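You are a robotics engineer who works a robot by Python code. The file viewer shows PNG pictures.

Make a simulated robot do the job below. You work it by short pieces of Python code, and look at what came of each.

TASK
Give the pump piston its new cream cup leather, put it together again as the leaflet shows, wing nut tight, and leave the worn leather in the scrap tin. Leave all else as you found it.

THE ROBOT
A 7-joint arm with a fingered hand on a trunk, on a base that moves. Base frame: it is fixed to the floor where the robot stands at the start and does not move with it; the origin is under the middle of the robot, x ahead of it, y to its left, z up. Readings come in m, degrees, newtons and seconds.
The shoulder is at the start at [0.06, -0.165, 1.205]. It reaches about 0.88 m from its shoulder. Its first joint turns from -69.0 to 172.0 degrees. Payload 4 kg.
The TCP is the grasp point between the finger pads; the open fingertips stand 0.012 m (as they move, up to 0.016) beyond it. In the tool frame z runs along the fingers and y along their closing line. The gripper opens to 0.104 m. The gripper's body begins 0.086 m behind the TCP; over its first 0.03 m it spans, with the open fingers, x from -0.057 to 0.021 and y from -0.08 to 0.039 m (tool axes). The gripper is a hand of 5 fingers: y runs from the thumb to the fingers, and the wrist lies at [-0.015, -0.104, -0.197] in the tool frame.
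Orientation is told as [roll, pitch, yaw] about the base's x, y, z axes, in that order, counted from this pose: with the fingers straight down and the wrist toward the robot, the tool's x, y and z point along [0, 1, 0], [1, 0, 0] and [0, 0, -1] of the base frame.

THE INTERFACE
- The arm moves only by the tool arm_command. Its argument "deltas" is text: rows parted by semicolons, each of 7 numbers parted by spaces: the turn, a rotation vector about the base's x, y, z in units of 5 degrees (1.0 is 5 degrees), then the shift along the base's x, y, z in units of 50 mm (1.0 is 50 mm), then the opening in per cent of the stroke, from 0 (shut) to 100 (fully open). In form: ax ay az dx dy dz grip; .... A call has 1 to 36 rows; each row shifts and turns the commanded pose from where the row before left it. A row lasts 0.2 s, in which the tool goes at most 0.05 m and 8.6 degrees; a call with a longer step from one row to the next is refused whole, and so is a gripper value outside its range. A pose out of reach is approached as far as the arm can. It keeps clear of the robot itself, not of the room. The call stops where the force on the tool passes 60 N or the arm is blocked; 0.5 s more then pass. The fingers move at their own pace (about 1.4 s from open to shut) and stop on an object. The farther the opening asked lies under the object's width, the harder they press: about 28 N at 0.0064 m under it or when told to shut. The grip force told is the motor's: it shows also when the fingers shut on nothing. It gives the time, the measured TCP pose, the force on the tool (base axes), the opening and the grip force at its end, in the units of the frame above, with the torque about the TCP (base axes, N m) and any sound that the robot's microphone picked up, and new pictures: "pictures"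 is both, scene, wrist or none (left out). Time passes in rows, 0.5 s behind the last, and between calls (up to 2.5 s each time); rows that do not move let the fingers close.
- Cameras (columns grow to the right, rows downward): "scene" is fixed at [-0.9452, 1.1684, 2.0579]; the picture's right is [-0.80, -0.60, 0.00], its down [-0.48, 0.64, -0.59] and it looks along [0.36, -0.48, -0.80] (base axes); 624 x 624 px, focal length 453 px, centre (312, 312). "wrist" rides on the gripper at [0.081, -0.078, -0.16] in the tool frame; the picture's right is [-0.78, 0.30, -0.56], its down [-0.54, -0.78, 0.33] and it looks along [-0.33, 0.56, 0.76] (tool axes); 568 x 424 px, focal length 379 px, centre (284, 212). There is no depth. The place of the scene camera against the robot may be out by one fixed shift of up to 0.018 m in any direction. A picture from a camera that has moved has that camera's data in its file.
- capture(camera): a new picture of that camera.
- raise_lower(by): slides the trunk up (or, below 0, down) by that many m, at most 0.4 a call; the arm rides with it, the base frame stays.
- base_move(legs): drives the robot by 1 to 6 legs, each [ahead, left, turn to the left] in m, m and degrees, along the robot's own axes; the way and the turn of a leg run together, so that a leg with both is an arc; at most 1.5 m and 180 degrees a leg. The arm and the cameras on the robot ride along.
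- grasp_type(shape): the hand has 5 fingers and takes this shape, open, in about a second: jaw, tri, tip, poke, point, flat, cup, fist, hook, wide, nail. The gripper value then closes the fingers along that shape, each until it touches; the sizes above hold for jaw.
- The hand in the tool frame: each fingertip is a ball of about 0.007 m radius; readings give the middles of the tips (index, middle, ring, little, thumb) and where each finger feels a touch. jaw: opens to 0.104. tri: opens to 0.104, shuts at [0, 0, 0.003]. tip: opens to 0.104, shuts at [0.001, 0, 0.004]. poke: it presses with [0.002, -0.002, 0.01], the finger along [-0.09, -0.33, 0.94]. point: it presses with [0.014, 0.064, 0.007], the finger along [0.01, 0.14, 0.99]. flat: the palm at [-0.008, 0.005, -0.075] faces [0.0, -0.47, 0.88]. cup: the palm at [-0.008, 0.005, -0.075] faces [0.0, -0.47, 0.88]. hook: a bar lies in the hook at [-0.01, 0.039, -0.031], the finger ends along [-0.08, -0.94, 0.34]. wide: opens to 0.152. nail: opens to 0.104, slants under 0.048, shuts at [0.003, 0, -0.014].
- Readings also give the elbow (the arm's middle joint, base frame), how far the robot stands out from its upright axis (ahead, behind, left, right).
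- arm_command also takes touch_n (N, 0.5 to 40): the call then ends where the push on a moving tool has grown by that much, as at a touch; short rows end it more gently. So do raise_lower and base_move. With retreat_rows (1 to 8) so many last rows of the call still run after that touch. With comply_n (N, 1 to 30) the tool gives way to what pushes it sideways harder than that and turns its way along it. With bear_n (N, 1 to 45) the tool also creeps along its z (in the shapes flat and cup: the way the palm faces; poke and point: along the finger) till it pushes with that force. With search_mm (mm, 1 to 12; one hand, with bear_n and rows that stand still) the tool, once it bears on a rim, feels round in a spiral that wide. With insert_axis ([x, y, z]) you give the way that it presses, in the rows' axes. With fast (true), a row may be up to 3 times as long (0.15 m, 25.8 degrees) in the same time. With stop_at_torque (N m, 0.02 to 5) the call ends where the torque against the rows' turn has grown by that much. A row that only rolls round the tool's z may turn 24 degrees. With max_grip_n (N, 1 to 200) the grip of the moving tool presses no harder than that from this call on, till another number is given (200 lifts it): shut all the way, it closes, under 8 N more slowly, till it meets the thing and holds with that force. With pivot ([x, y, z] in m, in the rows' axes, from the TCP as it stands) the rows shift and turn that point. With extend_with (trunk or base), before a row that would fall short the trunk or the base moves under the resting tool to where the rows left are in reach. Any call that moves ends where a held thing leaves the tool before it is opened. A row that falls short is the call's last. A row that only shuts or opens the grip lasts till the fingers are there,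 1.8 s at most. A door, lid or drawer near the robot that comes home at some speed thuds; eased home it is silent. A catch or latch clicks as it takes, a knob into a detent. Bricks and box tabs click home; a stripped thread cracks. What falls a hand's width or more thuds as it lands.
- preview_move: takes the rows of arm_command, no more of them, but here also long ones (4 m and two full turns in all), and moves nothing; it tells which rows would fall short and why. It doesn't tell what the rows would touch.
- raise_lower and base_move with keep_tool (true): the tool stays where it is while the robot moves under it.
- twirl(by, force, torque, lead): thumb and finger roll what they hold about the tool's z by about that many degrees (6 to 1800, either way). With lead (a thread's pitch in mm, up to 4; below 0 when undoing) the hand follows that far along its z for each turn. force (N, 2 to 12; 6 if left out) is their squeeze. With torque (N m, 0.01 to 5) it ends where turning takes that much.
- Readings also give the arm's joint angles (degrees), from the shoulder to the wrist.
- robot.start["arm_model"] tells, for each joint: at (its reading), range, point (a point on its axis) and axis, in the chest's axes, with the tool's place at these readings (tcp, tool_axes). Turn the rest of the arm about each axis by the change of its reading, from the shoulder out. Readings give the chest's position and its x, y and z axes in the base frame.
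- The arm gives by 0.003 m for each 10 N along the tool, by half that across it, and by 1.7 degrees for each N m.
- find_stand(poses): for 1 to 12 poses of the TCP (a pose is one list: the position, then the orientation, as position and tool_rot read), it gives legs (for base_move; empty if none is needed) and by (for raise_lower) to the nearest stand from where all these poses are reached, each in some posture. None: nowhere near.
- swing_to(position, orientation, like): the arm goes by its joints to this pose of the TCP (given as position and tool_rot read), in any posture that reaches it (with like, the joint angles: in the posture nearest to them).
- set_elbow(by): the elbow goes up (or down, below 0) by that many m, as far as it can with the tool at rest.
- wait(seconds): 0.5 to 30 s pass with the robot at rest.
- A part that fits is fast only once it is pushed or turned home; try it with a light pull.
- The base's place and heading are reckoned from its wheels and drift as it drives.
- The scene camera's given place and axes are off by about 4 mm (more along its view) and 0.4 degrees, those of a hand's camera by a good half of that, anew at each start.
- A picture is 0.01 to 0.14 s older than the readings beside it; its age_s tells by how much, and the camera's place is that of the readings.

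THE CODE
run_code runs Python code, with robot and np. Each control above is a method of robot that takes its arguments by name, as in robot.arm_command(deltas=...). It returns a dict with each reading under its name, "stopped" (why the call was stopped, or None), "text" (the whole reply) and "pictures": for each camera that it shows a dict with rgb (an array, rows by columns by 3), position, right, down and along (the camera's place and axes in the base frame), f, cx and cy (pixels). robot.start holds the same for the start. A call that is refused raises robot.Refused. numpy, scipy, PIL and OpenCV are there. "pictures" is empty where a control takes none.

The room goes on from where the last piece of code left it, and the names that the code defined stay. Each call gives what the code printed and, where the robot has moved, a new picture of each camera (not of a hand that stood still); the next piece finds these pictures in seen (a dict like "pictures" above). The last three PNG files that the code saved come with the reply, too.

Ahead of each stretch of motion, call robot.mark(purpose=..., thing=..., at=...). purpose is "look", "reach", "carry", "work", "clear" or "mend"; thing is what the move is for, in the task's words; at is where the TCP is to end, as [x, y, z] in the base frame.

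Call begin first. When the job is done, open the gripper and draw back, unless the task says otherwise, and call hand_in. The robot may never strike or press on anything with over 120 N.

Request:
begin()

```text
The code runs in /workdir/runs/start0.
time: 0.0
position: [0.5202, -0.0232, 1.0729]
tool_rot: [0.1, 0.0, 0.0]
contact_force: [-0.3, -0.1, -0.3]
wrist_torque: [0.02, -0.01, 0.0]
grip_width: 0.1036
grip_force: 0.1
shape: jaw
fingertips: [[0.0058, 0.0582, 0.003], [-0.0107, 0.0589, 0.0038], [-0.0287, 0.0591, -0.0001], [-0.0429, 0.0568, -0.0199], [-0.0007, -0.0586, 0.0024]]
joint angles: [81.6, 32.9, -68.4, 116.8, -126.2, 100.3, -106.9]
elbow: [0.3498, -0.3321, 1.1688]
trunk travel left (down, up): [-0.7, 0.21]
robot x, y, heading: [0.0027, 0.0039, 0.2]
stands out: [0.595, 0.24, 0.24, 0.409]
chest position: [0.0027, -0.002, 1.2041]
chest axes: [[1.0, 0.0, -0.0027], [0.0, 1.0, 0.002], [0.0027, -0.002, 1.0]]
at 0 s; pictures: scene, wrist
```

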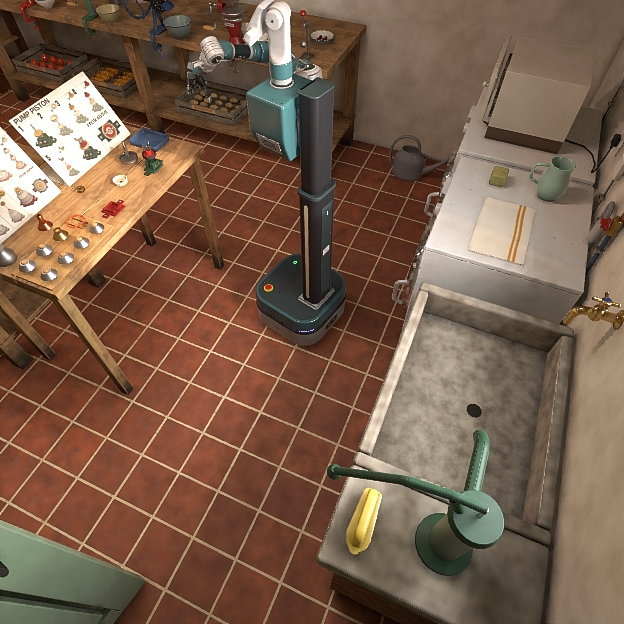

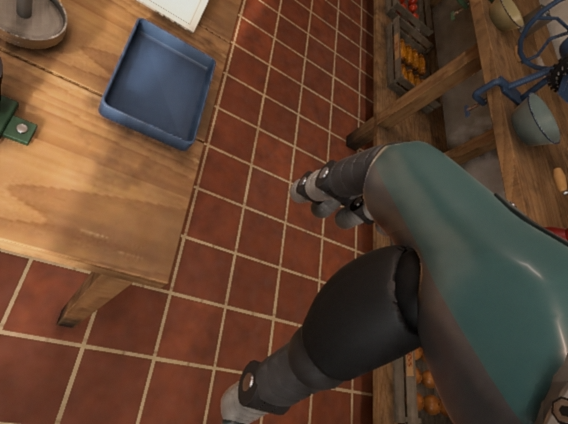

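```python
from PIL import Image
import numpy as np, json
s=robot.start
print(s.keys())
print(s['text'])
print(s['arm_model'])
for k,p in s['pictures'].items():
    print(k,{kk:v for kk,v in p.items() if kk!='rgb'})
im=Image.fromarray(s['pictures']['scene']['rgb'])
im.crop((0,60,220,300)).resize((1100,1200),Image.LANCZOS).save('a.png')
im.crop((0,60,140,200)).resize((1120,1120),Image.LANCZOS).save('b.png')
```

```text
dict_keys(['stopped', 'text', 'time', 'position', 'tool_rot', 'contact_force', 'wrist_torque', 'grip_width', 'grip_force', 'shape', 'fingertips', 'joint angles', 'elbow', 'trunk travel left (down, up)', 'robot x, y, heading', 'stands out', 'chest position', 'chest axes', 'pictures', 'arm_model'])
time: 0.0
position: [0.5202, -0.0232, 1.0729]
tool_rot: [0.1, 0.0, 0.0]
contact_force: [-0.3, -0.1, -0.3]
wrist_torque: [0.02, -0.01, 0.0]
grip_width: 0.1036
grip_force: 0.1
shape: jaw
fingertips: [[0.0058, 0.0582, 0.003], [-0.0107, 0.0589, 0.0038], [-0.0287, 0.0591, -0.0001], [-0.0429, 0.0568, -0.0199], [-0.0007, -0.0586, 0.0024]]
joint angles: [81.6, 32.9, -68.4, 116.8, -126.2, 100.3, -106.9]
elbow: [0.3498, -0.3321, 1.1688]
trunk travel left (down, up): [-0.7, 0.21]
robot x, y, heading: [0.0027, 0.0039, 0.2]
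stands out: [0.595, 0.24, 0.24, 0.409]
chest position: [0.0027, -0.002, 1.2041]
chest axes: [[1.0, 0.0, -0.0027], [0.0, 1.0, 0.002], [0.0027, -0.002, 1.0]]
{'at': [81.61, 32.92, -68.43, 116.81, -126.18, 100.31, -106.87], 'range': [[-66.0, 170.0], [-23.0, 147.0], [-147.0, 147.0], [2.0, 144.0], [-164.0, 164.0], [-115.0, 115.0], [-172.0, 172.0]], 'point': [[0.0567, -0.0926, 0.0002], [0.0567, -0.1626, 0.0004], [0.1414, -0.2181, -0.0118], [0.3502, -0.3319, -0.0343], [0.3822, -0.2381, -0.0019], [0.408, -0.033, 0.0661], [0.4413, -0.0331, 0.0224]], 'axis': [[0.0, -1.0, 0.002], [-0.1433, -0.0019, -0.9897], [0.8307, -0.5438, -0.1192], [-0.0645, -0.3067, 0.9496], [0.1187, 0.9425, 0.3125], [-0.7617, 0.2883, -0.5803], [0.6055, -0.0023, -0.7959]], 'slides': [False, False, False, False, False, False, False], 'tcp': [0.5134, -0.0185, -0.1307], 'tool_axes': [[-0.0001, 1.0, -0.003], [1.0, 0.0001, 0.0046], [0.0046, -0.003, -1.0]]}
scene {'position': array([-0.9452,  1.1684,  2.0579]), 'right': array([-0.7999, -0.6001,  0.    ]), 'down': array([-0.4825,  0.6432, -0.5946]), 'along': array([ 0.3568, -0.4756, -0.804 ]), 'f': 452.6, 'cx': 312.0, 'cy': 312.0, 'age_s': 0.075}
wrist {'position': array([0.4413, 0.0572, 1.2317]), 'right': array([ 0.2976, -0.7759,  0.5563]), 'down': array([-0.7763, -0.5359, -0.332 ]), 'along': array([ 0.5558, -0.333 , -0.7617]), 'f': 379.3, 'cx': 284.0, 'cy': 212.0, 'age_s': 0.026}
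at 0 s; pictures: a.png, b.png
```

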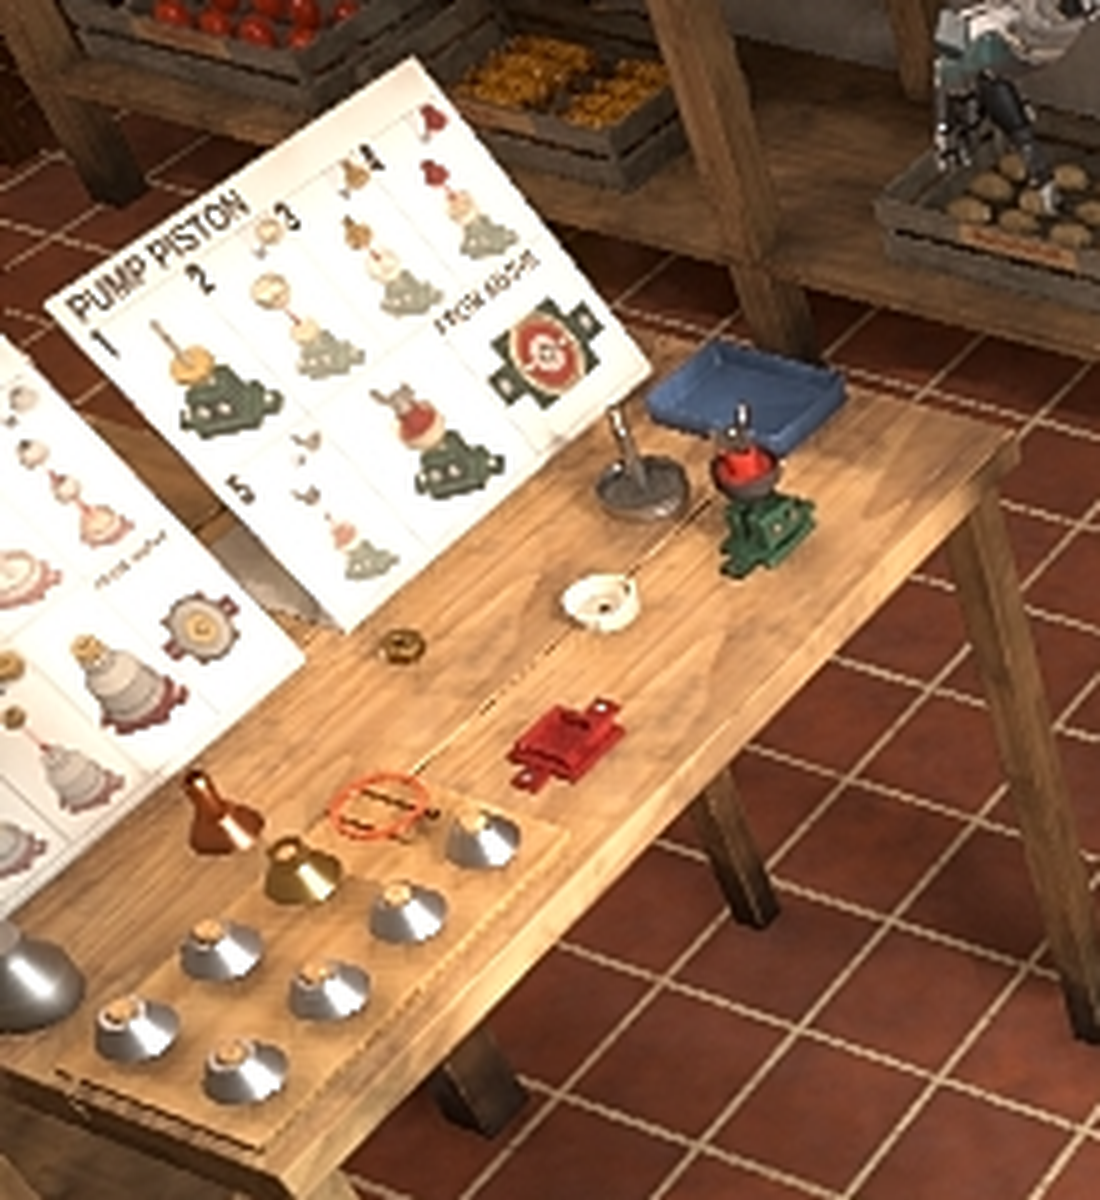

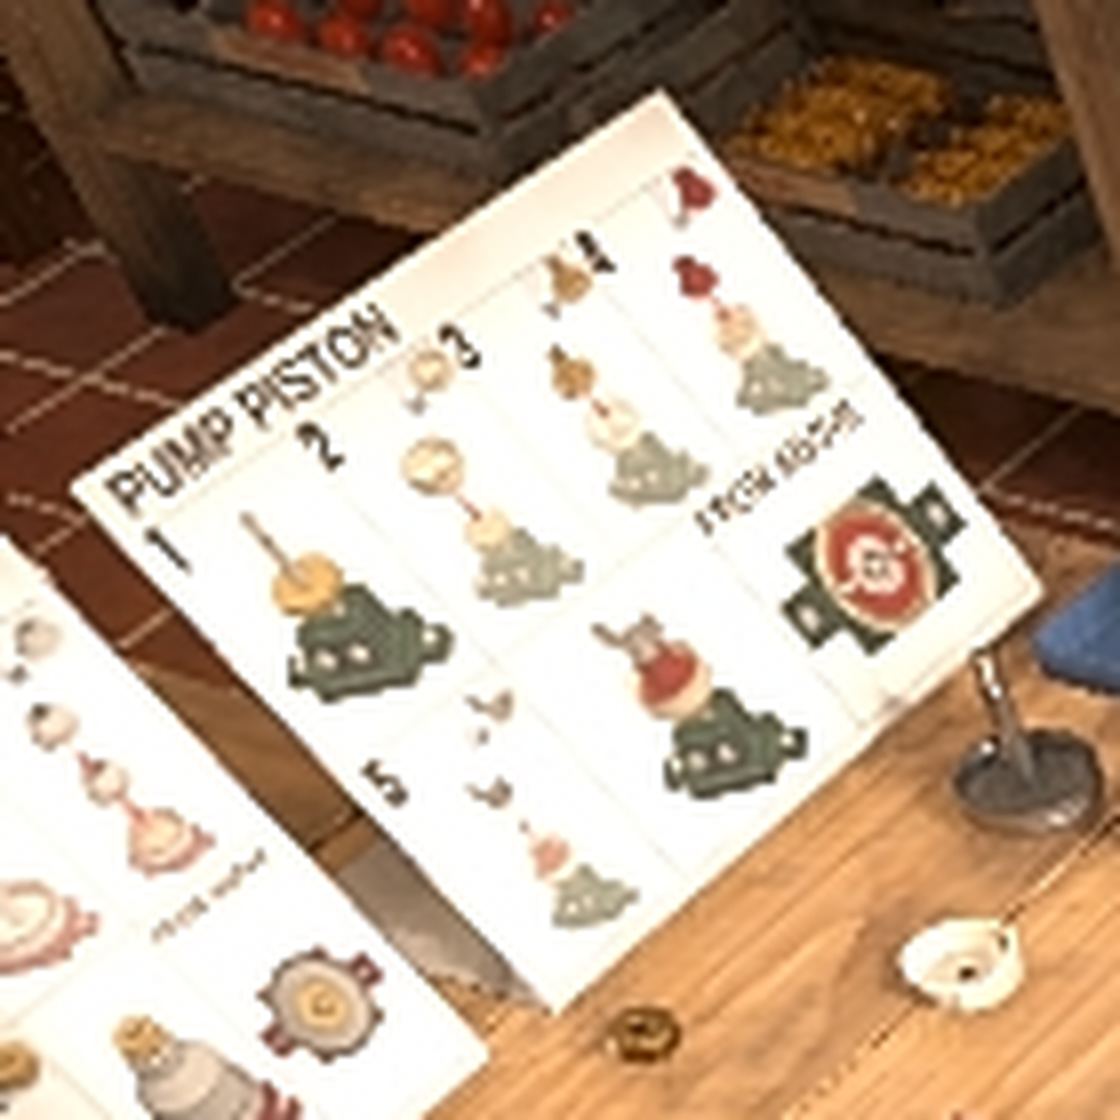

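```python
def ray(p,u,v):
    d=np.array(p['along'])+np.array(p['right'])*(u-p['cx'])/p['f']+np.array(p['down'])*(v-p['cy'])/p['f']
    return np.array(p['position']),d/np.linalg.norm(d)
def onz(p,u,v,z):
    o,d=ray(p,u,v); return o+d*(z-o[2])/d[2]
def tri(obs):
    A=np.zeros((3,3));b=np.zeros(3)
    for p,u,v in obs:
        o,d=ray(p,u,v);M=np.eye(3)-np.outer(d,d);A+=M;b+=M@o
    x=np.linalg.solve(A,b)
    return x,[round(float(np.linalg.norm(np.cross(x-ray(p,u,v)[0],ray(p,u,v)[1]))),4) for p,u,v in obs]
def proj(p,x):
    d=np.array(x)-p['position'];z=d@p['along']
    return np.array([p['cx']+p['f']*(d@p['right'])/z,p['cy']+p['f']*(d@p['down'])/z])
def crop(p,box,k,name):
    im=Image.fromarray(p['rgb']).crop(box); im.resize((int(im.width*k),int(im.height*k)),Image.LANCZOS).save(name)
S0=s['pictures']['scene'];W0=s['pictures']['wrist']
print('corner',tri([(S0,203,147),(W0,167,283)]))
print('floor leg',onz(S0,220,268,0),onz(W0,65,325,0))
print('tin corners',tri([(S0,169,138),(W0,192,143)]),tri([(S0,156,149),(W0,99,108)]),tri([(S0,143,128),(W0,213,62)]),tri([(S0,130,140),(W0,138,18)]))
crop(S0,(100,115,190,205),12,'a.png')
crop(W0,(0,0,284,212),4,'b.png')
```

```text
corner (array([ 0.57293084, -0.01929092,  0.82701856]), [0.0031, 0.0031])
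floor leg [0.61658114 0.0207259  0.        ] [0.60044564 0.01064908 0.        ]
tin corners (array([0.73946109, 0.03599872, 0.83616048]), [0.0024, 0.0024]) (array([0.70358012, 0.13965131, 0.84520437]), [0.0061, 0.0061]) (array([0.86734096, 0.07182115, 0.85315546]), [0.0071, 0.0071]) (array([0.84242618, 0.17229643, 0.85293887]), [0.0052, 0.0052])
at 0 s; pictures: a.png, b.png
```

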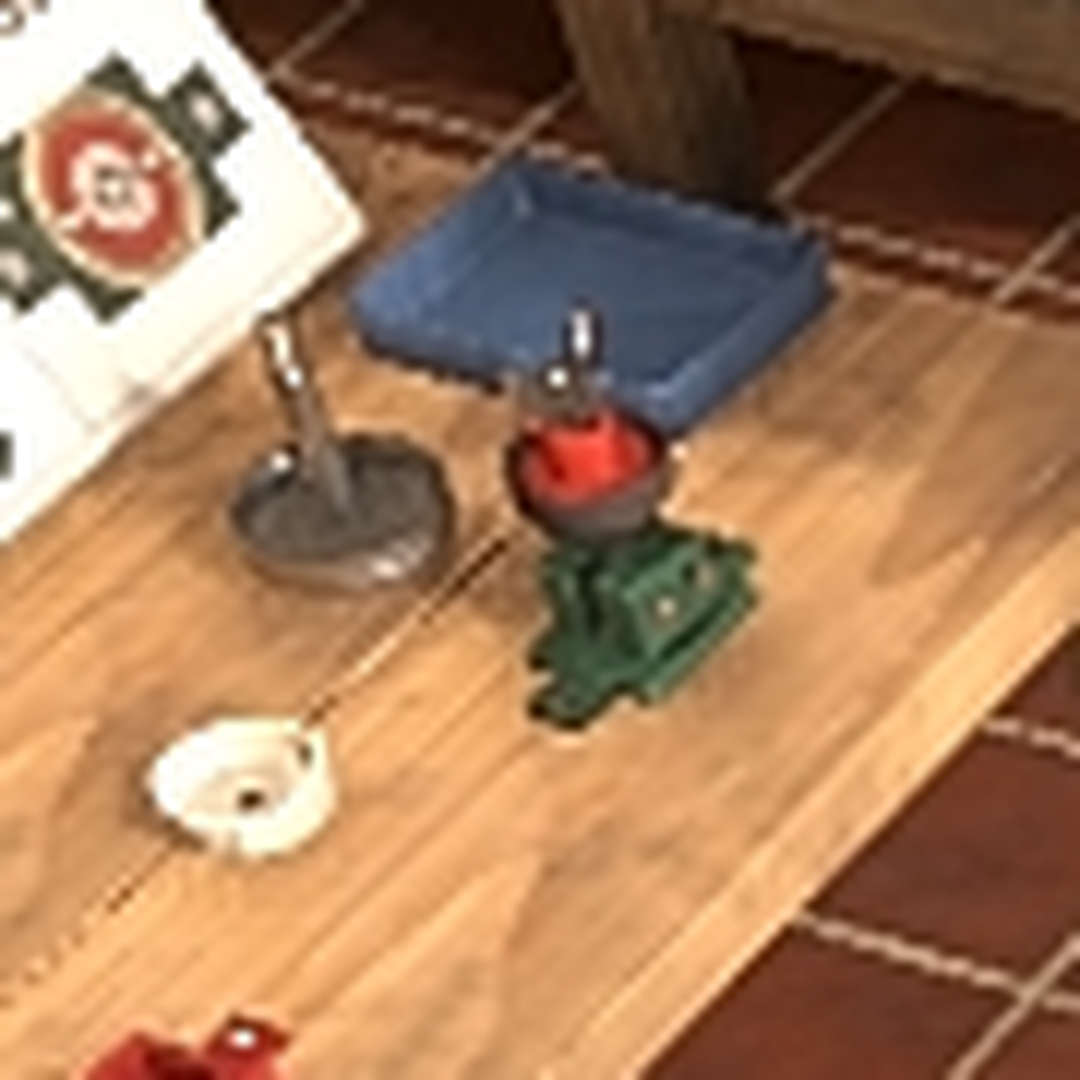

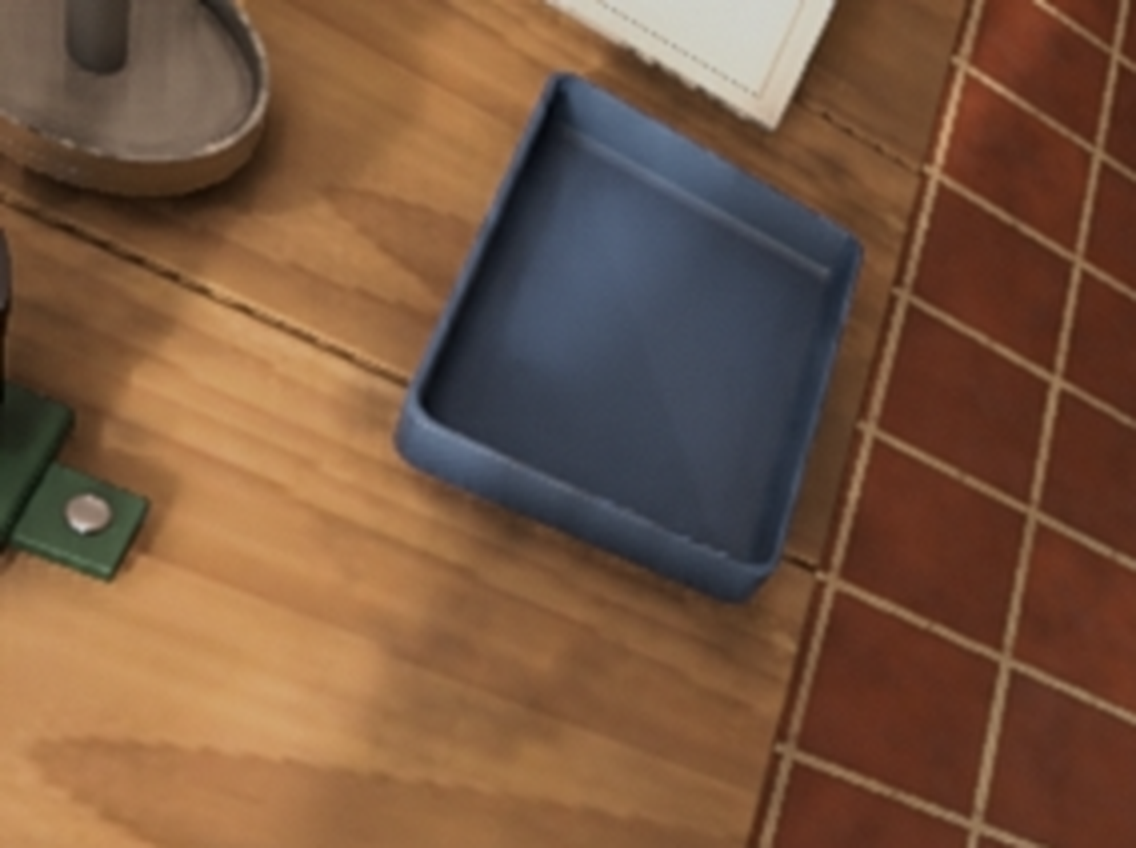

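```python
zt=0.82
for n,(u,v) in dict(corner=(203,147),corner2=(60,297),cream=(120.3,181),peg=(128.7,158.5),vice=(153.5,166),ear1=(147,174),ear2=(161,161),brass=(80,189),red=(113,208),leafBL=(69,186),leafBR=(130,134),tin=(149,139)).items():
    print(n,onz(S0,u,v,zt).round(3))
print(tri([(S0,161,160.5),(W0,22,128)]), tri([(S0,128.7,157),(W0,24,14)]))
for z in (0.81,0.82,0.83):
    print(z,onz(W0,22,128,z+.005),onz(W0,24,14,z+.005),onz(W0,167,283,z),onz(W0,0,247,z),onz(W0,243,0,z))
crop(S0,(0,40,240,400),3,'a.png')
```

```text
corner [ 0.584 -0.024  0.82 ]
corner2 [0.346 0.911 0.82 ]
cream [0.691 0.37  0.82 ]
peg [0.79  0.242 0.82 ]
vice [0.657 0.212 0.82 ]
ear1 [0.636 0.268 0.82 ]
ear2 [0.659 0.167 0.82 ]
brass [0.785 0.508 0.82 ]
red [0.575 0.501 0.82 ]
leafBL [0.84  0.524 0.82 ]
leafBR [0.94  0.111 0.82 ]
tin [0.835 0.084 0.82 ]
(array([0.636243  , 0.17749709, 0.83659485]), [0.0027, 0.0027]) (array([0.75344268, 0.2538849 , 0.84360323]), [0.0077, 0.0077])
0.81 [0.64418508 0.18217095 0.815     ] [0.76661012 0.26286263 0.815     ] [ 0.57630591 -0.02497451  0.81      ] [0.53246564 0.12644579 0.81      ] [1.07591759 0.09060196 0.81      ]
0.82 [0.63931622 0.17917188 0.825     ] [0.7588033  0.25792712 0.825     ] [ 0.57310444 -0.02302587  0.82      ] [0.53030378 0.12480373 0.82      ] [1.06086856 0.08980988 0.82      ]
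0.83 [0.63444737 0.17617282 0.835     ] [0.75099648 0.25299161 0.835     ] [ 0.56990297 -0.02107722  0.83      ] [0.52814192 0.12316167 0.83      ] [1.04581953 0.0890178  0.83      ]
at 0 s; pictures: a.png
```

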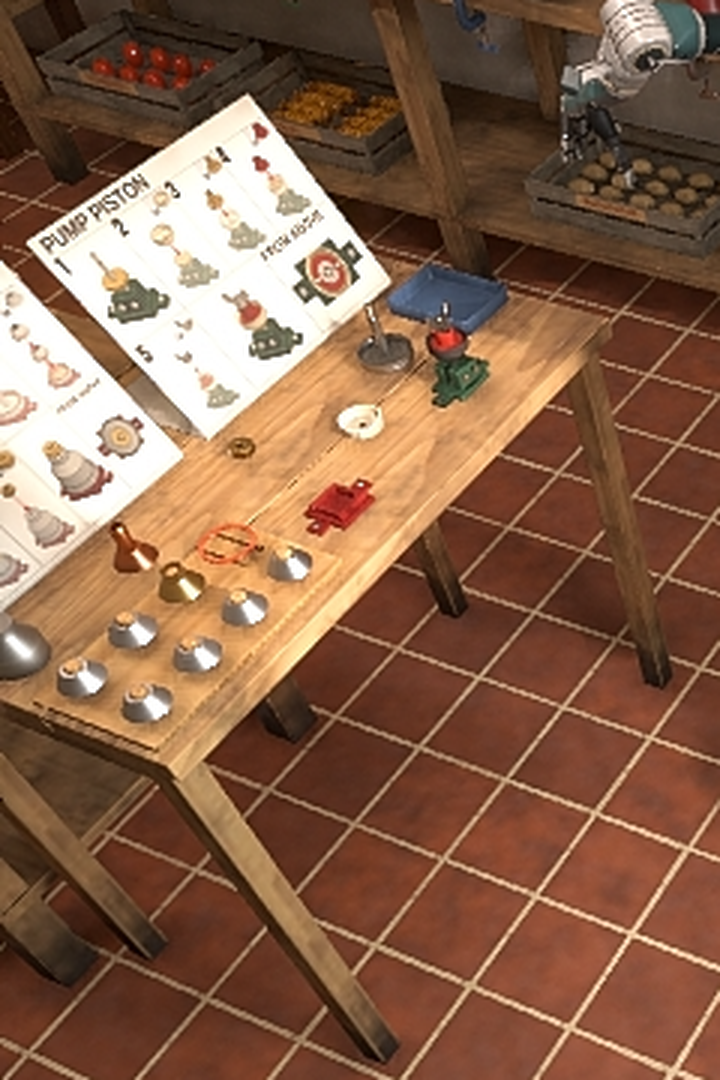

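```python
from scipy.spatial.transform import Rotation as Rot
from scipy.optimize import least_squares
AM=s['arm_model']
q0=np.array(AM['at']);rng=np.array(AM['range']);PT=np.array(AM['point']);AX=np.array(AM['axis']);AX/=np.linalg.norm(AX,axis=1)[:,None]
R0=np.array([[0,1,0],[1,0,0],[0,0,-1]],float).T
def Rtool(rpy): return Rot.from_euler('xyz',rpy,degrees=True).as_matrix()@R0
def rpy_of(R): return Rot.from_matrix(R@R0.T).as_euler('xyz',degrees=True)
def fk(q):
    R=np.eye(3);t=np.zeros(3);pts=[]
    for i in range(7):
        pts.append(R@PT[i]+t)
        Ri=Rot.from_rotvec(AX[i]*np.radians(q[i]-q0[i])).as_matrix()
        t=R@(PT[i]-Ri@PT[i])+t;R=R@Ri
    return R@np.array(AM['tcp'])+t,R@np.array(AM['tool_axes']).T,pts
def ik(p,R,qi):
    def f(q):
        pp,RR,_=fk(q)
        return np.r_[(pp-p)*100,Rot.from_matrix(RR@R.T).as_rotvec()*20,(q-qi)*0.002]
    r=least_squares(f,np.clip(qi,rng[:,0]+4,rng[:,1]-4),bounds=(rng[:,0]+3,rng[:,1]-3))
    return r.x,np.linalg.norm(r.fun[:6])
import time
t0=time.time()
for pos in [(0.5,-0.05,-0.28),(0.5,-0.2,-0.28),(0.55,0.1,-0.28),(0.6,-0.05,-0.28),(0.5,-0.05,-0.15),(0.6,0.22,-0.28)]:
    qa,e=ik(np.array(pos),Rtool([0,0,0]),q0)
    out=[]
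    for sg in (-1,1):
        q=qa.copy();last=0
        for y in range(15,200,15):
            q,e=ik(np.array(pos),Rtool([0,0,sg*y]),q)
            if e>0.1:break
            last=sg*y
        out.append(last)
    print(pos,qa.round(0),out)
print(time.time()-t0)
```

```text
(0.5, -0.05, -0.28) [  66.   41.  -79.  121. -144.   86. -103.] [-195, 45]
(0.5, -0.2, -0.28) [  64.   66.  -76.  123. -136.   68. -117.] [-195, 30]
(0.55, 0.1, -0.28) [  71.   14.  -82.   97. -144.   88. -101.] [-105, 60]
(0.6, -0.05, -0.28) [  69.   35.  -77.  100. -140.   77. -115.] [-150, 45]
(0.5, -0.05, -0.15) [  79.   39.  -68.  122. -127.   98. -107.] [-195, 45]
(0.6, 0.22, -0.28) [  75.   -8.  -83.   65. -143.   81. -105.] [-30, 45]
9.39742660522461
at 0 s; pictures: none, as the robot has not moved
```

```python
n=np.array([np.cos(np.radians(14.3)),np.sin(np.radians(14.3)),0]);t=np.array([-n[1],n[0],0])
BL=onz(S0,69,186,0.825);BR=onz(S0,130,134,0.825)
def ont(p,u,v,tv):
    o,d=ray(p,u,v);return o+d*(tv-o@t)/(d@t)
TL=ont(S0,9,121,BL@t);TR=ont(S0,83,71,BR@t)
print(BL,BR,TL,TR)
for z in (0.9,0.93,0.95,0.97): print(z,onz(S0,148.5,141,z).round(3),onz(S0,149,153.5,z).round(3),onz(S0,123,141.5,z).round(3))
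# camera in tool frame
Rt0=Rtool(s['tool_rot']);P0=np.array(s['position'])
CAMp=Rt0.T@(W0['position']-P0);CAMR=Rt0.T@np.array([W0['right'],W0['down'],W0['along']]).T
print(CAMp,CAMR.T)
def camat(P,rpy):
    R=Rtool(rpy);C=R@CAMR
    return dict(position=np.array(P)+R@CAMp,right=C[:,0],down=C[:,1],along=C[:,2],f=379.3,cx=284,cy=212)
pis=np.array([0.645,0.225,0.92])
for P,rpy in [((0.645,0.225,1.073),(0,0,14)),((0.645,0.225,1.073),(0,0,45)),((0.6,0.25,1.073),(0,0,45)),((0.65,0.25,1.073),(0,-20,45)),((0.65,0.225,1.03),(15,-20,45)),((0.65,0.225,1.03),(0,-25,40))]:
    c=camat(P,rpy)
    print(P,rpy,[proj(c,x).round(0).tolist() for x in (BL,BR,TL,TR,pis,(0.68,0.37,0.83))])
```

```text
[0.83248175 0.52639328 0.825     ] [0.93222908 0.11477769 0.825     ] [0.97620955 0.56302904 1.0882301 ] [1.07070823 0.15007559 1.09316316]
0.9 [0.71  0.165 0.9  ] [0.637 0.226 0.9  ] [0.797 0.235 0.9  ]
0.93 [0.667 0.191 0.93 ] [0.596 0.251 0.93 ] [0.752 0.26  0.93 ]
0.95 [0.638 0.209 0.95 ] [0.568 0.267 0.95 ] [0.722 0.276 0.95 ]
0.97 [0.61  0.226 0.97 ] [0.541 0.283 0.97 ] [0.691 0.292 0.97 ]
[ 0.08067704 -0.0789     -0.15865943] [[-0.77492789  0.2976     -0.55765335]
 [-0.53647863 -0.7763      0.33106417]
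 [-0.33432891  0.5558      0.76111765]]
(0.645, 0.225, 1.073) (0, 0, 14) [[63.0, 28.0], [330.0, 222.0], [206.0, -280.0], [503.0, 58.0], [176.0, 317.0], [59.0, 202.0]]
(0.645, 0.225, 1.073) (0, 0, 45) [[214.0, 76.0], [364.0, 331.0], [407.0, -81.0], [597.0, 234.0], [176.0, 317.0], [140.0, 189.0]]
(0.6, 0.25, 1.073) (0, 0, 45) [[246.0, 93.0], [389.0, 336.0], [435.0, -53.0], [616.0, 246.0], [232.0, 327.0], [184.0, 204.0]]
(0.65, 0.25, 1.073) (0, -20, 45) [[160.0, 172.0], [345.0, 417.0], [322.0, 38.0], [533.0, 276.0], [154.0, 421.0], [90.0, 287.0]]
(0.65, 0.225, 1.03) (15, -20, 45) [[213.0, 176.0], [437.0, 407.0], [349.0, 14.0], [646.0, 214.0], [205.0, 380.0], [152.0, 277.0]]
(0.65, 0.225, 1.03) (0, -25, 40) [[133.0, 150.0], [345.0, 384.0], [293.0, 5.0], [513.0, 224.0], [165.0, 378.0], [70.0, 262.0]]
at 0 s; pictures: none, as the robot has not moved
```

```python
robot.mark(purpose="reach",thing="pump piston",at=[0.645,0.23,1.073])
r=robot.base_move(legs=[[0.15,0.105,14.2]])
print(r['text'])
```

```text
time: 2.2
position: [0.647, 0.2254, 1.0713]
tool_rot: [0.1, 0.2, 13.8]
contact_force: [0.1, -0.3, -0.4]
wrist_torque: [0.01, 0.03, 0.0]
grip_width: 0.1036
grip_force: 0.0
shape: jaw
fingertips: [[0.0058, 0.0582, 0.003], [-0.0107, 0.0589, 0.0038], [-0.0287, 0.0591, -0.0001], [-0.0429, 0.0568, -0.0199], [-0.0007, -0.0586, 0.0024]]
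joint angles: [81.6, 32.9, -68.4, 116.8, -126.1, 100.3, -106.9]
elbow: [0.5582, -0.1183, 1.1686]
trunk travel left (down, up): [-0.7, 0.21]
robot x, y, heading: [0.1379, 0.1263, 14.0]
stands out: [0.595, 0.24, 0.24, 0.409]
chest position: [0.1386, 0.12, 1.2043]
chest axes: [[0.9707, 0.2403, -0.0027], [-0.2403, 0.9707, 0.002], [0.0031, -0.0013, 1.0]]
at 2 s; pictures: scene, wrist
```

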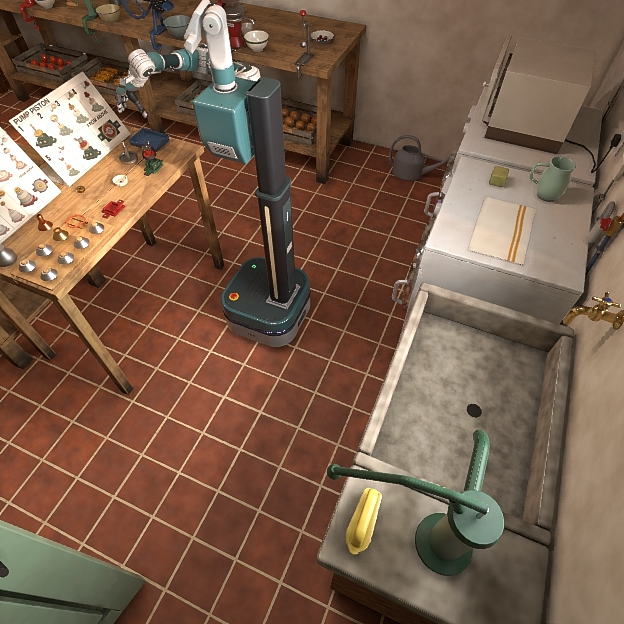

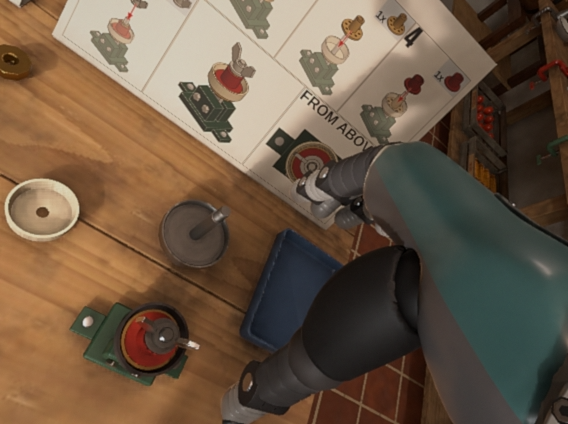

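```python
W1=seen['wrist'];S1=seen['scene']
crop(W1,(60,280,220,410),7,'a.png')
crop(W1,(260,0,500,200),5,'b.png')
crop(W1,(60,0,300,180),5,'c.png')
```

```text
at 2 s; pictures: a.png, b.png, c.png
```

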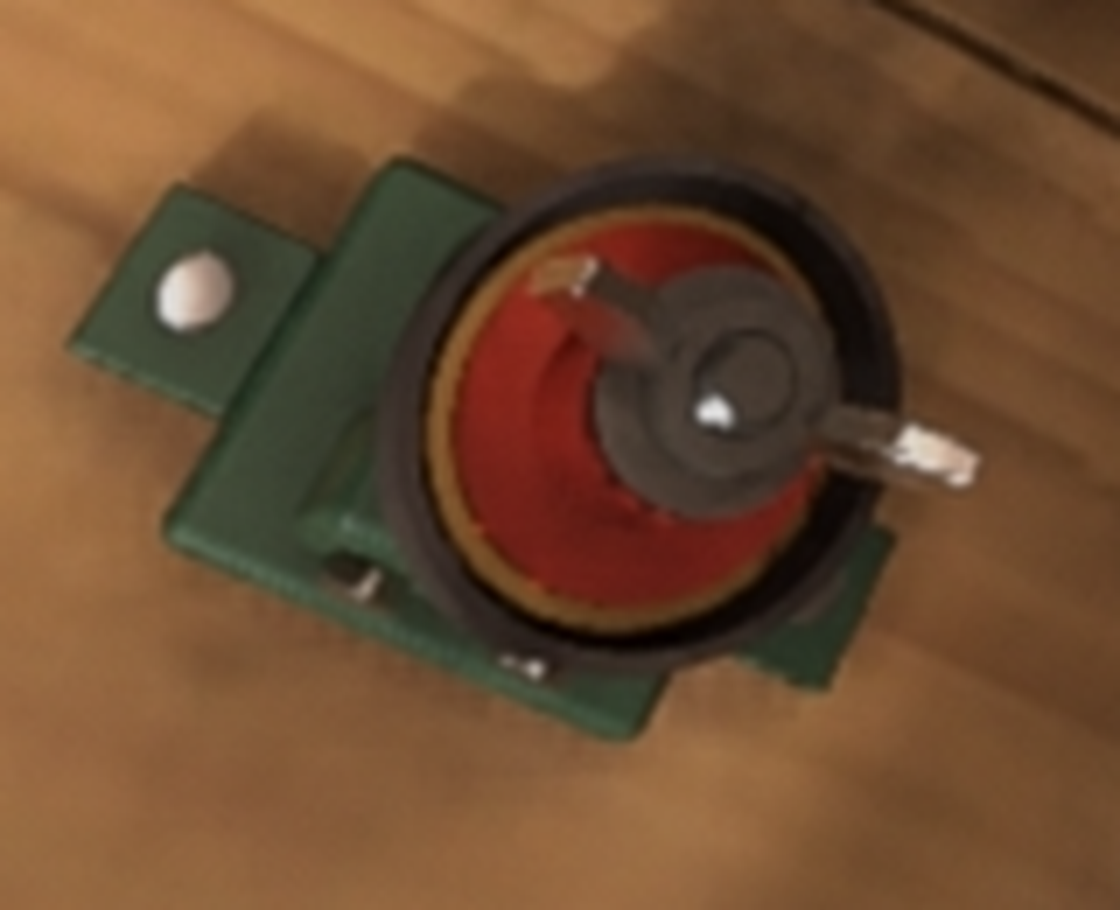

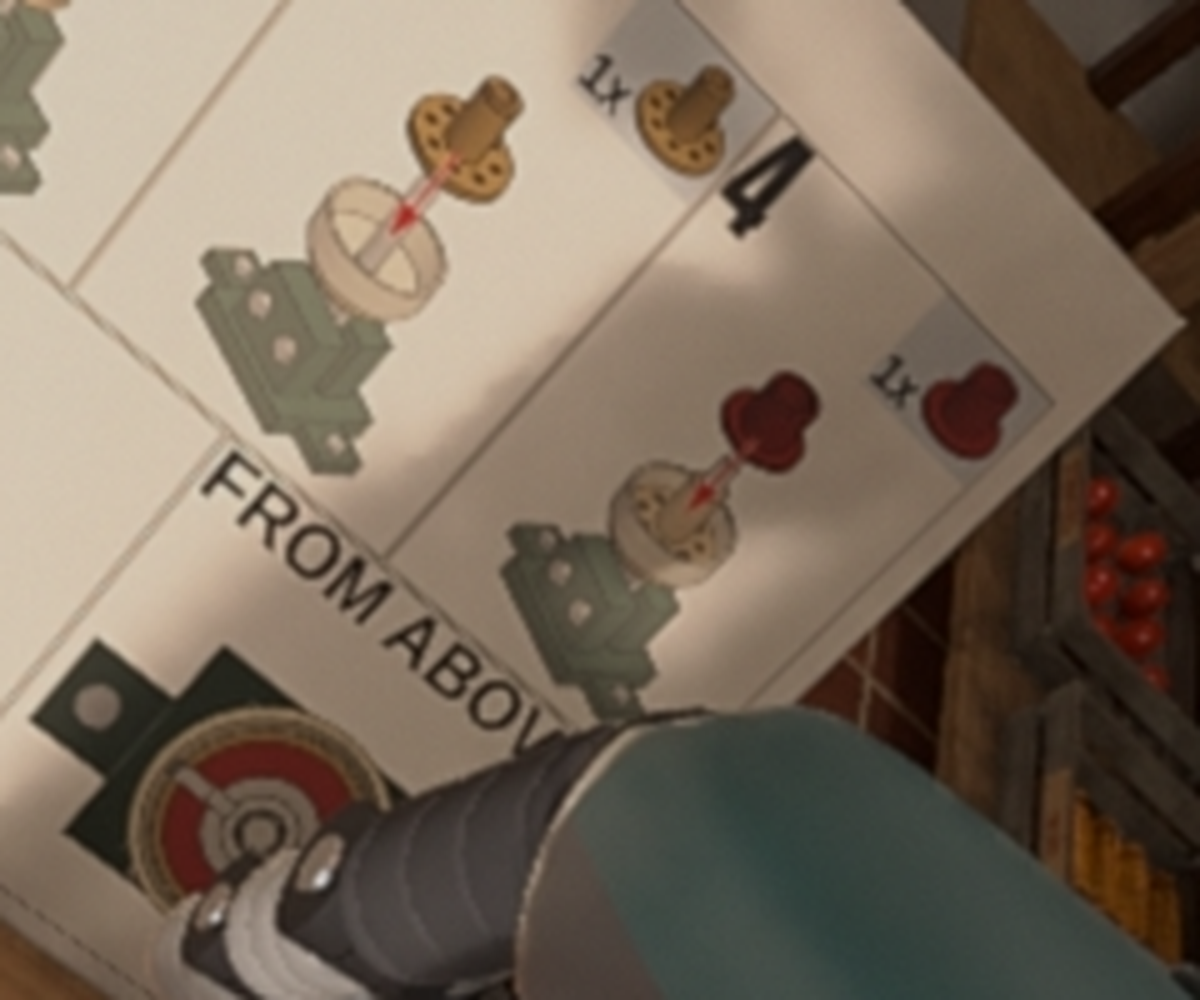

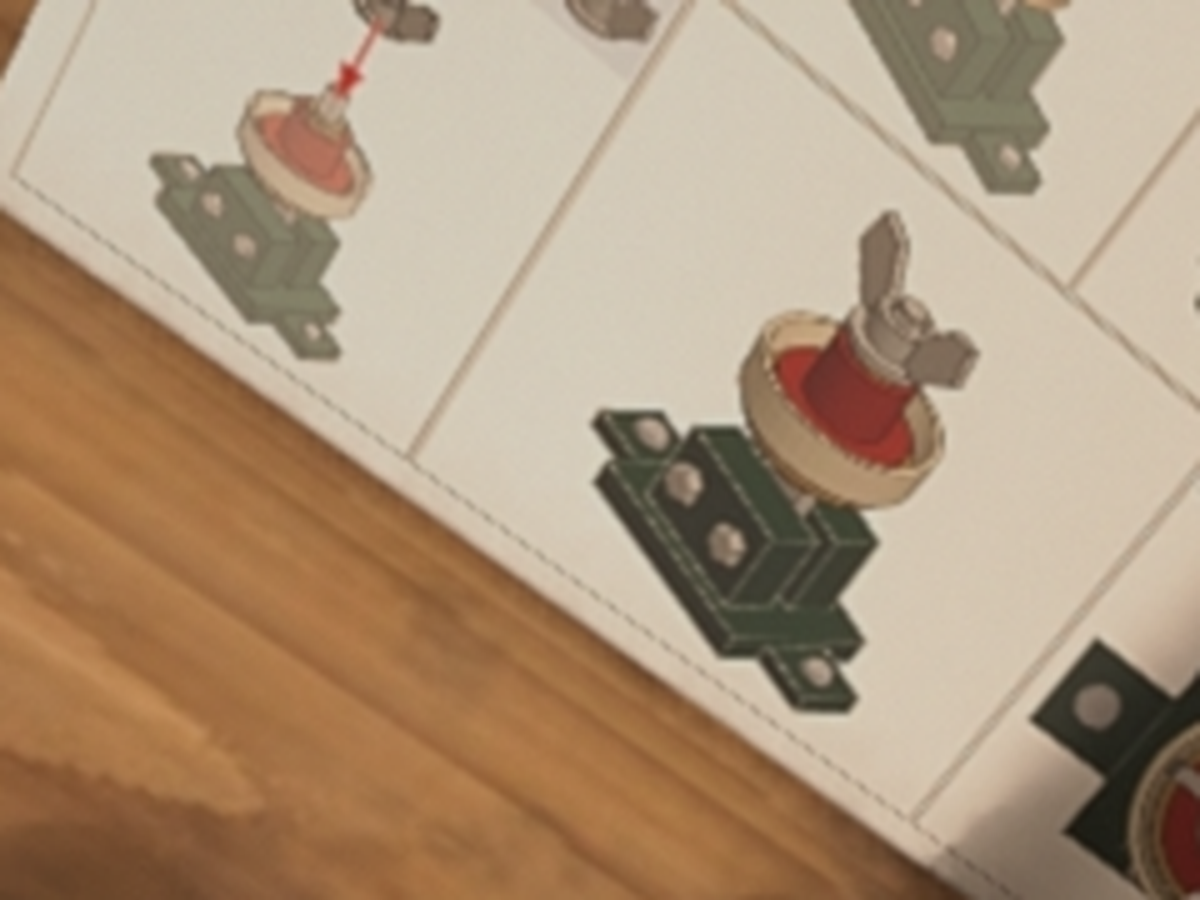

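```python
print({k:v for k,v in W1.items() if k!='rgb'})
crop(W1,(140,180,300,370),6,'a.png')
crop(W1,(0,165,100,255),10,'b.png')
crop(W0,(0,0,110,160),7,'c.png')
```

```text
{'position': array([0.5513, 0.2844, 1.2319]), 'right': array([ 0.476 , -0.6817,  0.5556]), 'down': array([-0.6247, -0.7068, -0.3319]), 'along': array([ 0.6189, -0.1891, -0.7624]), 'f': 379.3, 'cx': 284.0, 'cy': 212.0, 'age_s': 0.03}
at 2 s; pictures: a.png, b.png, c.png
```

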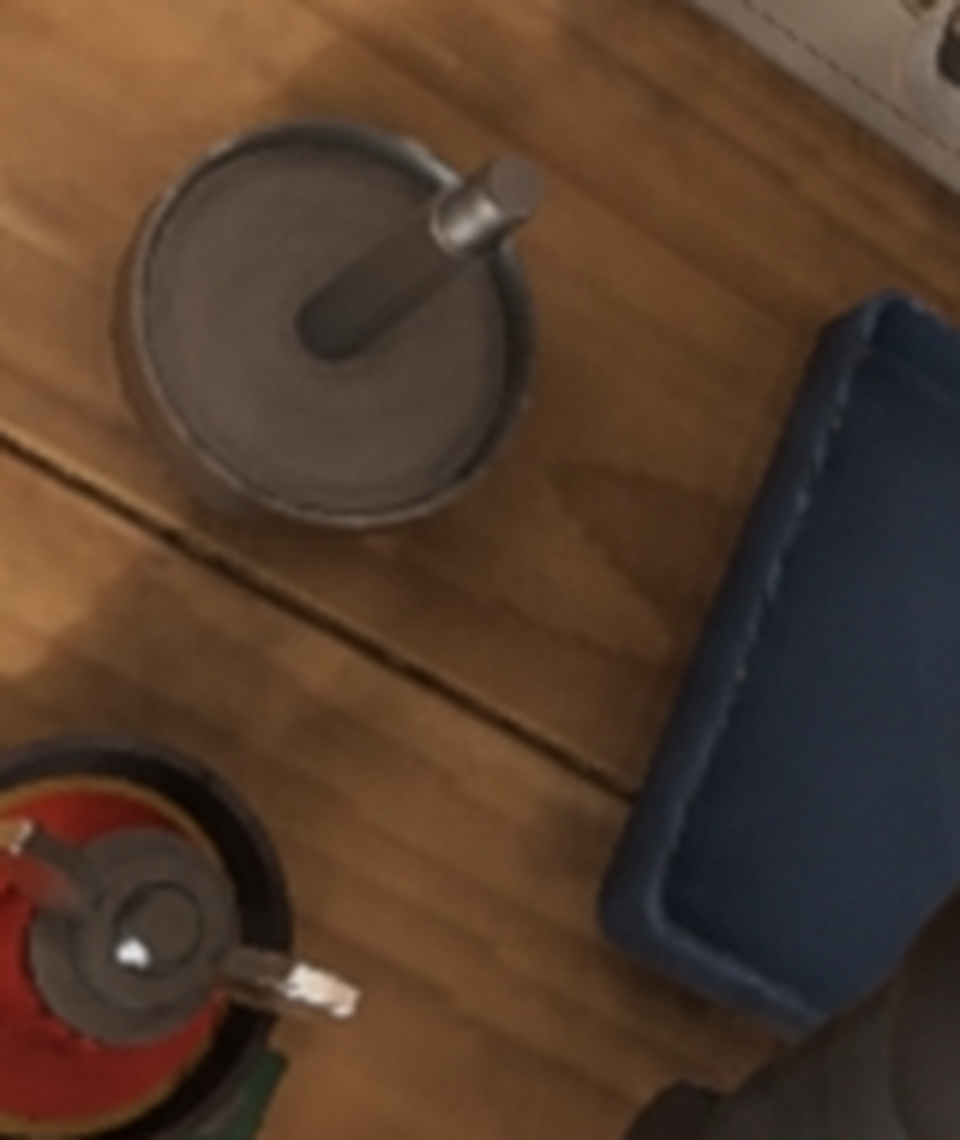

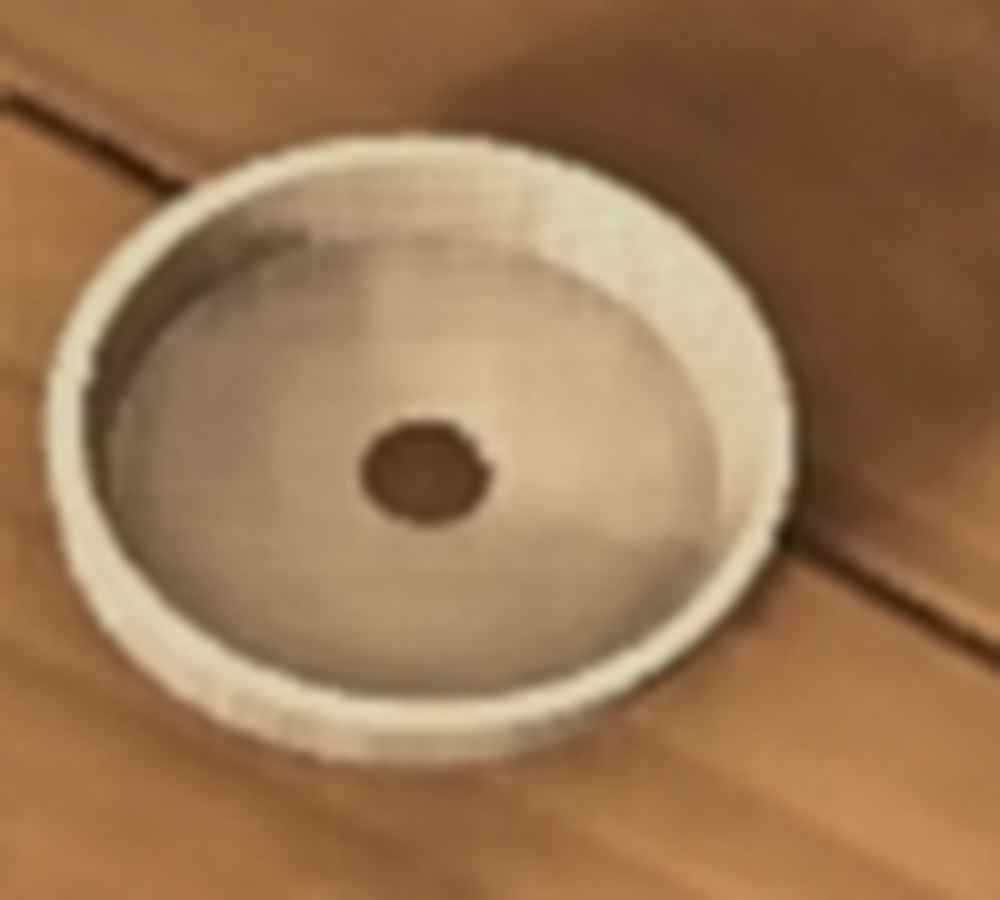

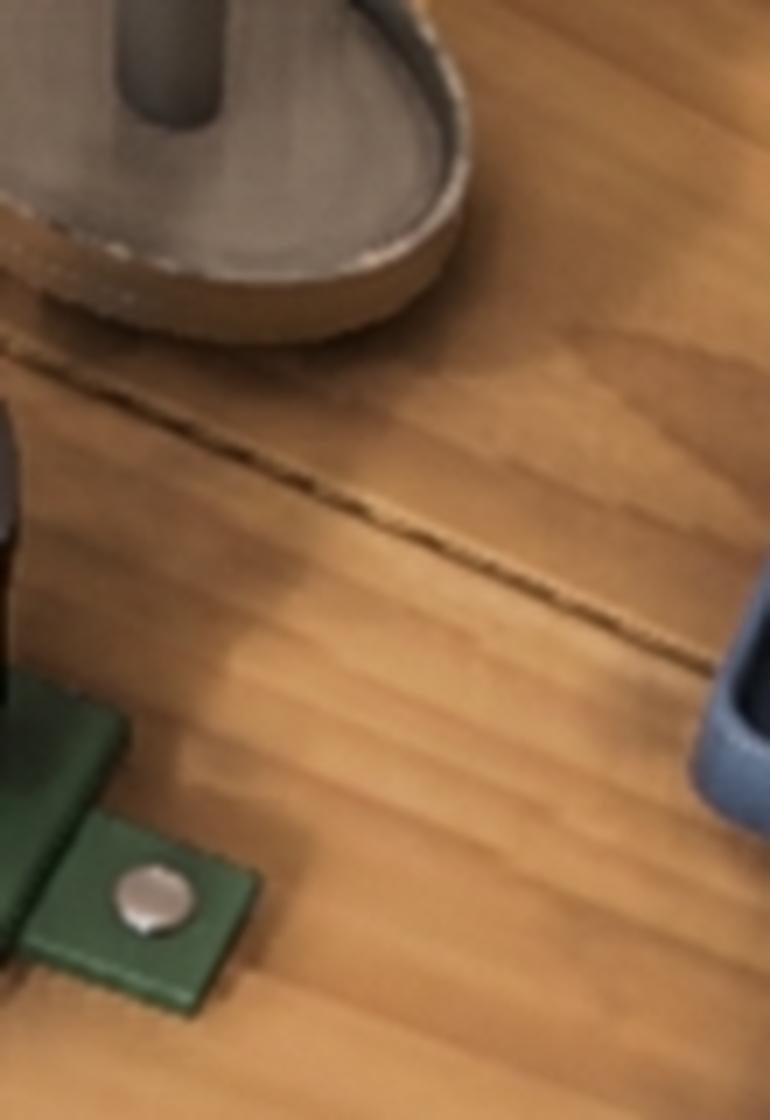

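```python
import cv2
np.set_printoptions(precision=4,suppress=True)
print('pegbase',tri([(W0,24.3,13),(W1,194.7,234.2)]))
print('ear c1',tri([(W0,27.9,145),(W1,178.3,378.3)]))
print('ear c2',tri([(W0,37.4,125),(W1,187.6,356.9)]))
print('grain',tri([(W0,80.7,46.9),(W1,228.3,258)]))
print('pegtop',tri([(S0,122.8,141.8),(W1,140+513/6,180+188/6)]))
print('cream hole',tri([(S0,120.8,181.3),(W1,42.6,212.2)]))
print('ear1 screw',tri([(S0,147,173.8),(W1,87.9,321.7)]))
def topview(p,cx,cy,z,half=0.06,N=900):
    # x up in the picture, y to the left
    g=(np.arange(N)+0.5)/N*2*half-half
    Y,X=np.meshgrid(cy-g,cx-g)
    D=np.stack([X,Y,np.full_like(X,z)],-1)-p['position']
    zz=D@p['along'];u=p['cx']+p['f']*(D@p['right'])/zz-0.5;v=p['cy']+p['f']*(D@p['down'])/zz-0.5
    return cv2.remap(p['rgb'],u.astype(np.float32),v.astype(np.float32),cv2.INTER_CUBIC)
a=topview(W0,0.72,0.2,0.825,0.2,700);b=topview(W1,0.72,0.2,0.825,0.2,700)
Image.fromarray(np.hstack([a,b])).save('a.png')
```

```text
pegbase (array([0.7555, 0.2544, 0.833 ]), [0.0013, 0.0013])
ear c1 (array([0.6316, 0.1656, 0.8195]), [0.0023, 0.0023])
ear c2 (array([0.6531, 0.1716, 0.8234]), [0.0011, 0.0011])
grain (array([0.7755, 0.2016, 0.8141]), [0.0006, 0.0006])
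pegtop (array([0.7511, 0.2573, 0.9269]), [0.0038, 0.0038])
cream hole (array([0.6674, 0.3754, 0.8319]), [0.0043, 0.0043])
ear1 screw (array([0.6202, 0.2729, 0.8318]), [0.0034, 0.0034])
at 2 s; pictures: a.png
```

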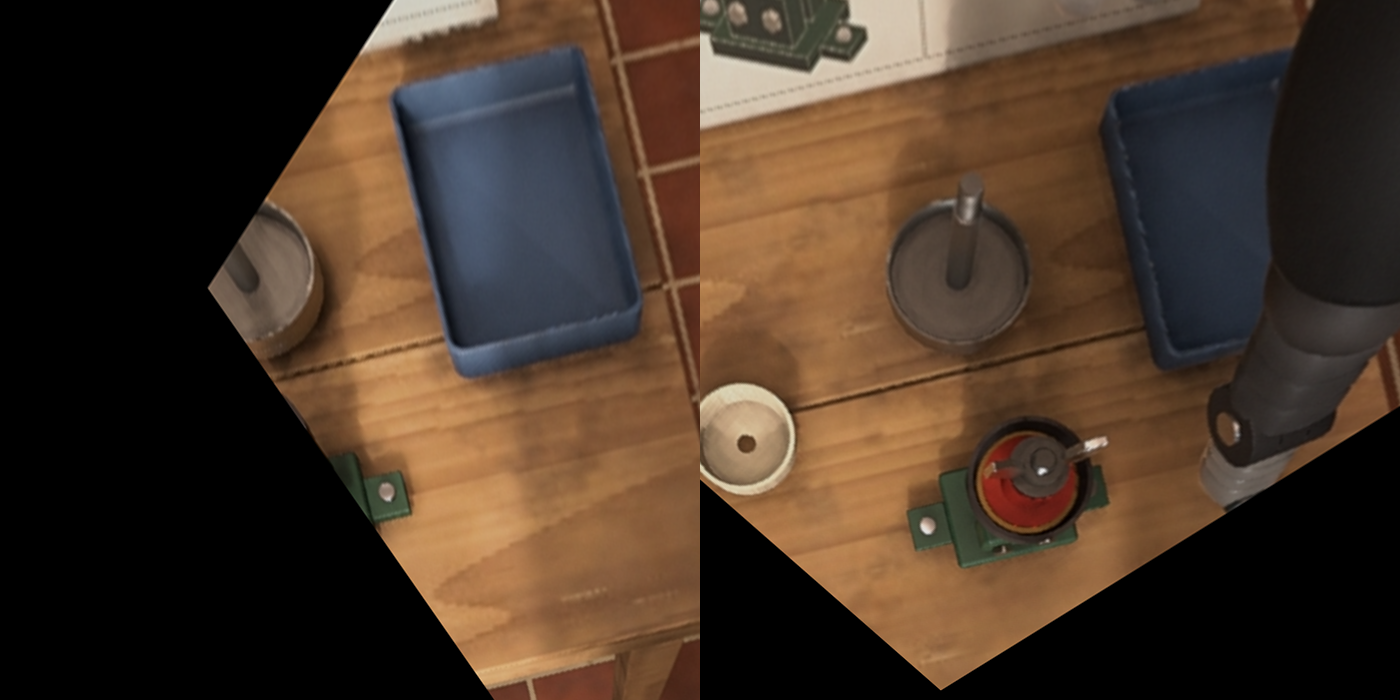

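```python
def fmt(rows): return '; '.join(' '.join('%.4f'%x for x in r) for r in rows)
def row(rv,dp,g): return list(np.array(rv,float)/5)+list(np.array(dp,float)/0.05)+[g]
P=np.array(r['position'])
tgt=np.array([0.631,0.225,0.935])
for sg in (1,-1):
    rows=[row([0,0,0],tgt-P,60)]+[row([0,0,sg*10],[0,0,0],60) for i in range(24 if sg<0 else 14)]
    pr=robot.preview_move(deltas=fmt(rows))
    print(sg,pr['text'])
```

```text
1 would fall short: row 8, 9, 10, 11, 12, 13, 14, 15 (row 8: joint 7 at its end (1 is at the shoulder); short by 0.001 m and 9.0 degrees; another posture of the arm reaches the last pose; with extend_with the robot looks for a place from which the rows are in reach)
fingertips at the last pose, as now bent (base frame): [[0.573, 0.246, 0.933], [0.58, 0.261, 0.932], [0.587, 0.277, 0.936], [0.596, 0.289, 0.955], [0.681, 0.2, 0.934]]
-1 every row is in reach
fingertips at the last pose, as now bent (base frame): [[0.583, 0.263, 0.933], [0.595, 0.276, 0.932], [0.607, 0.287, 0.936], [0.619, 0.296, 0.955], [0.669, 0.183, 0.934]]
at 2 s; pictures: scene, wrist
```

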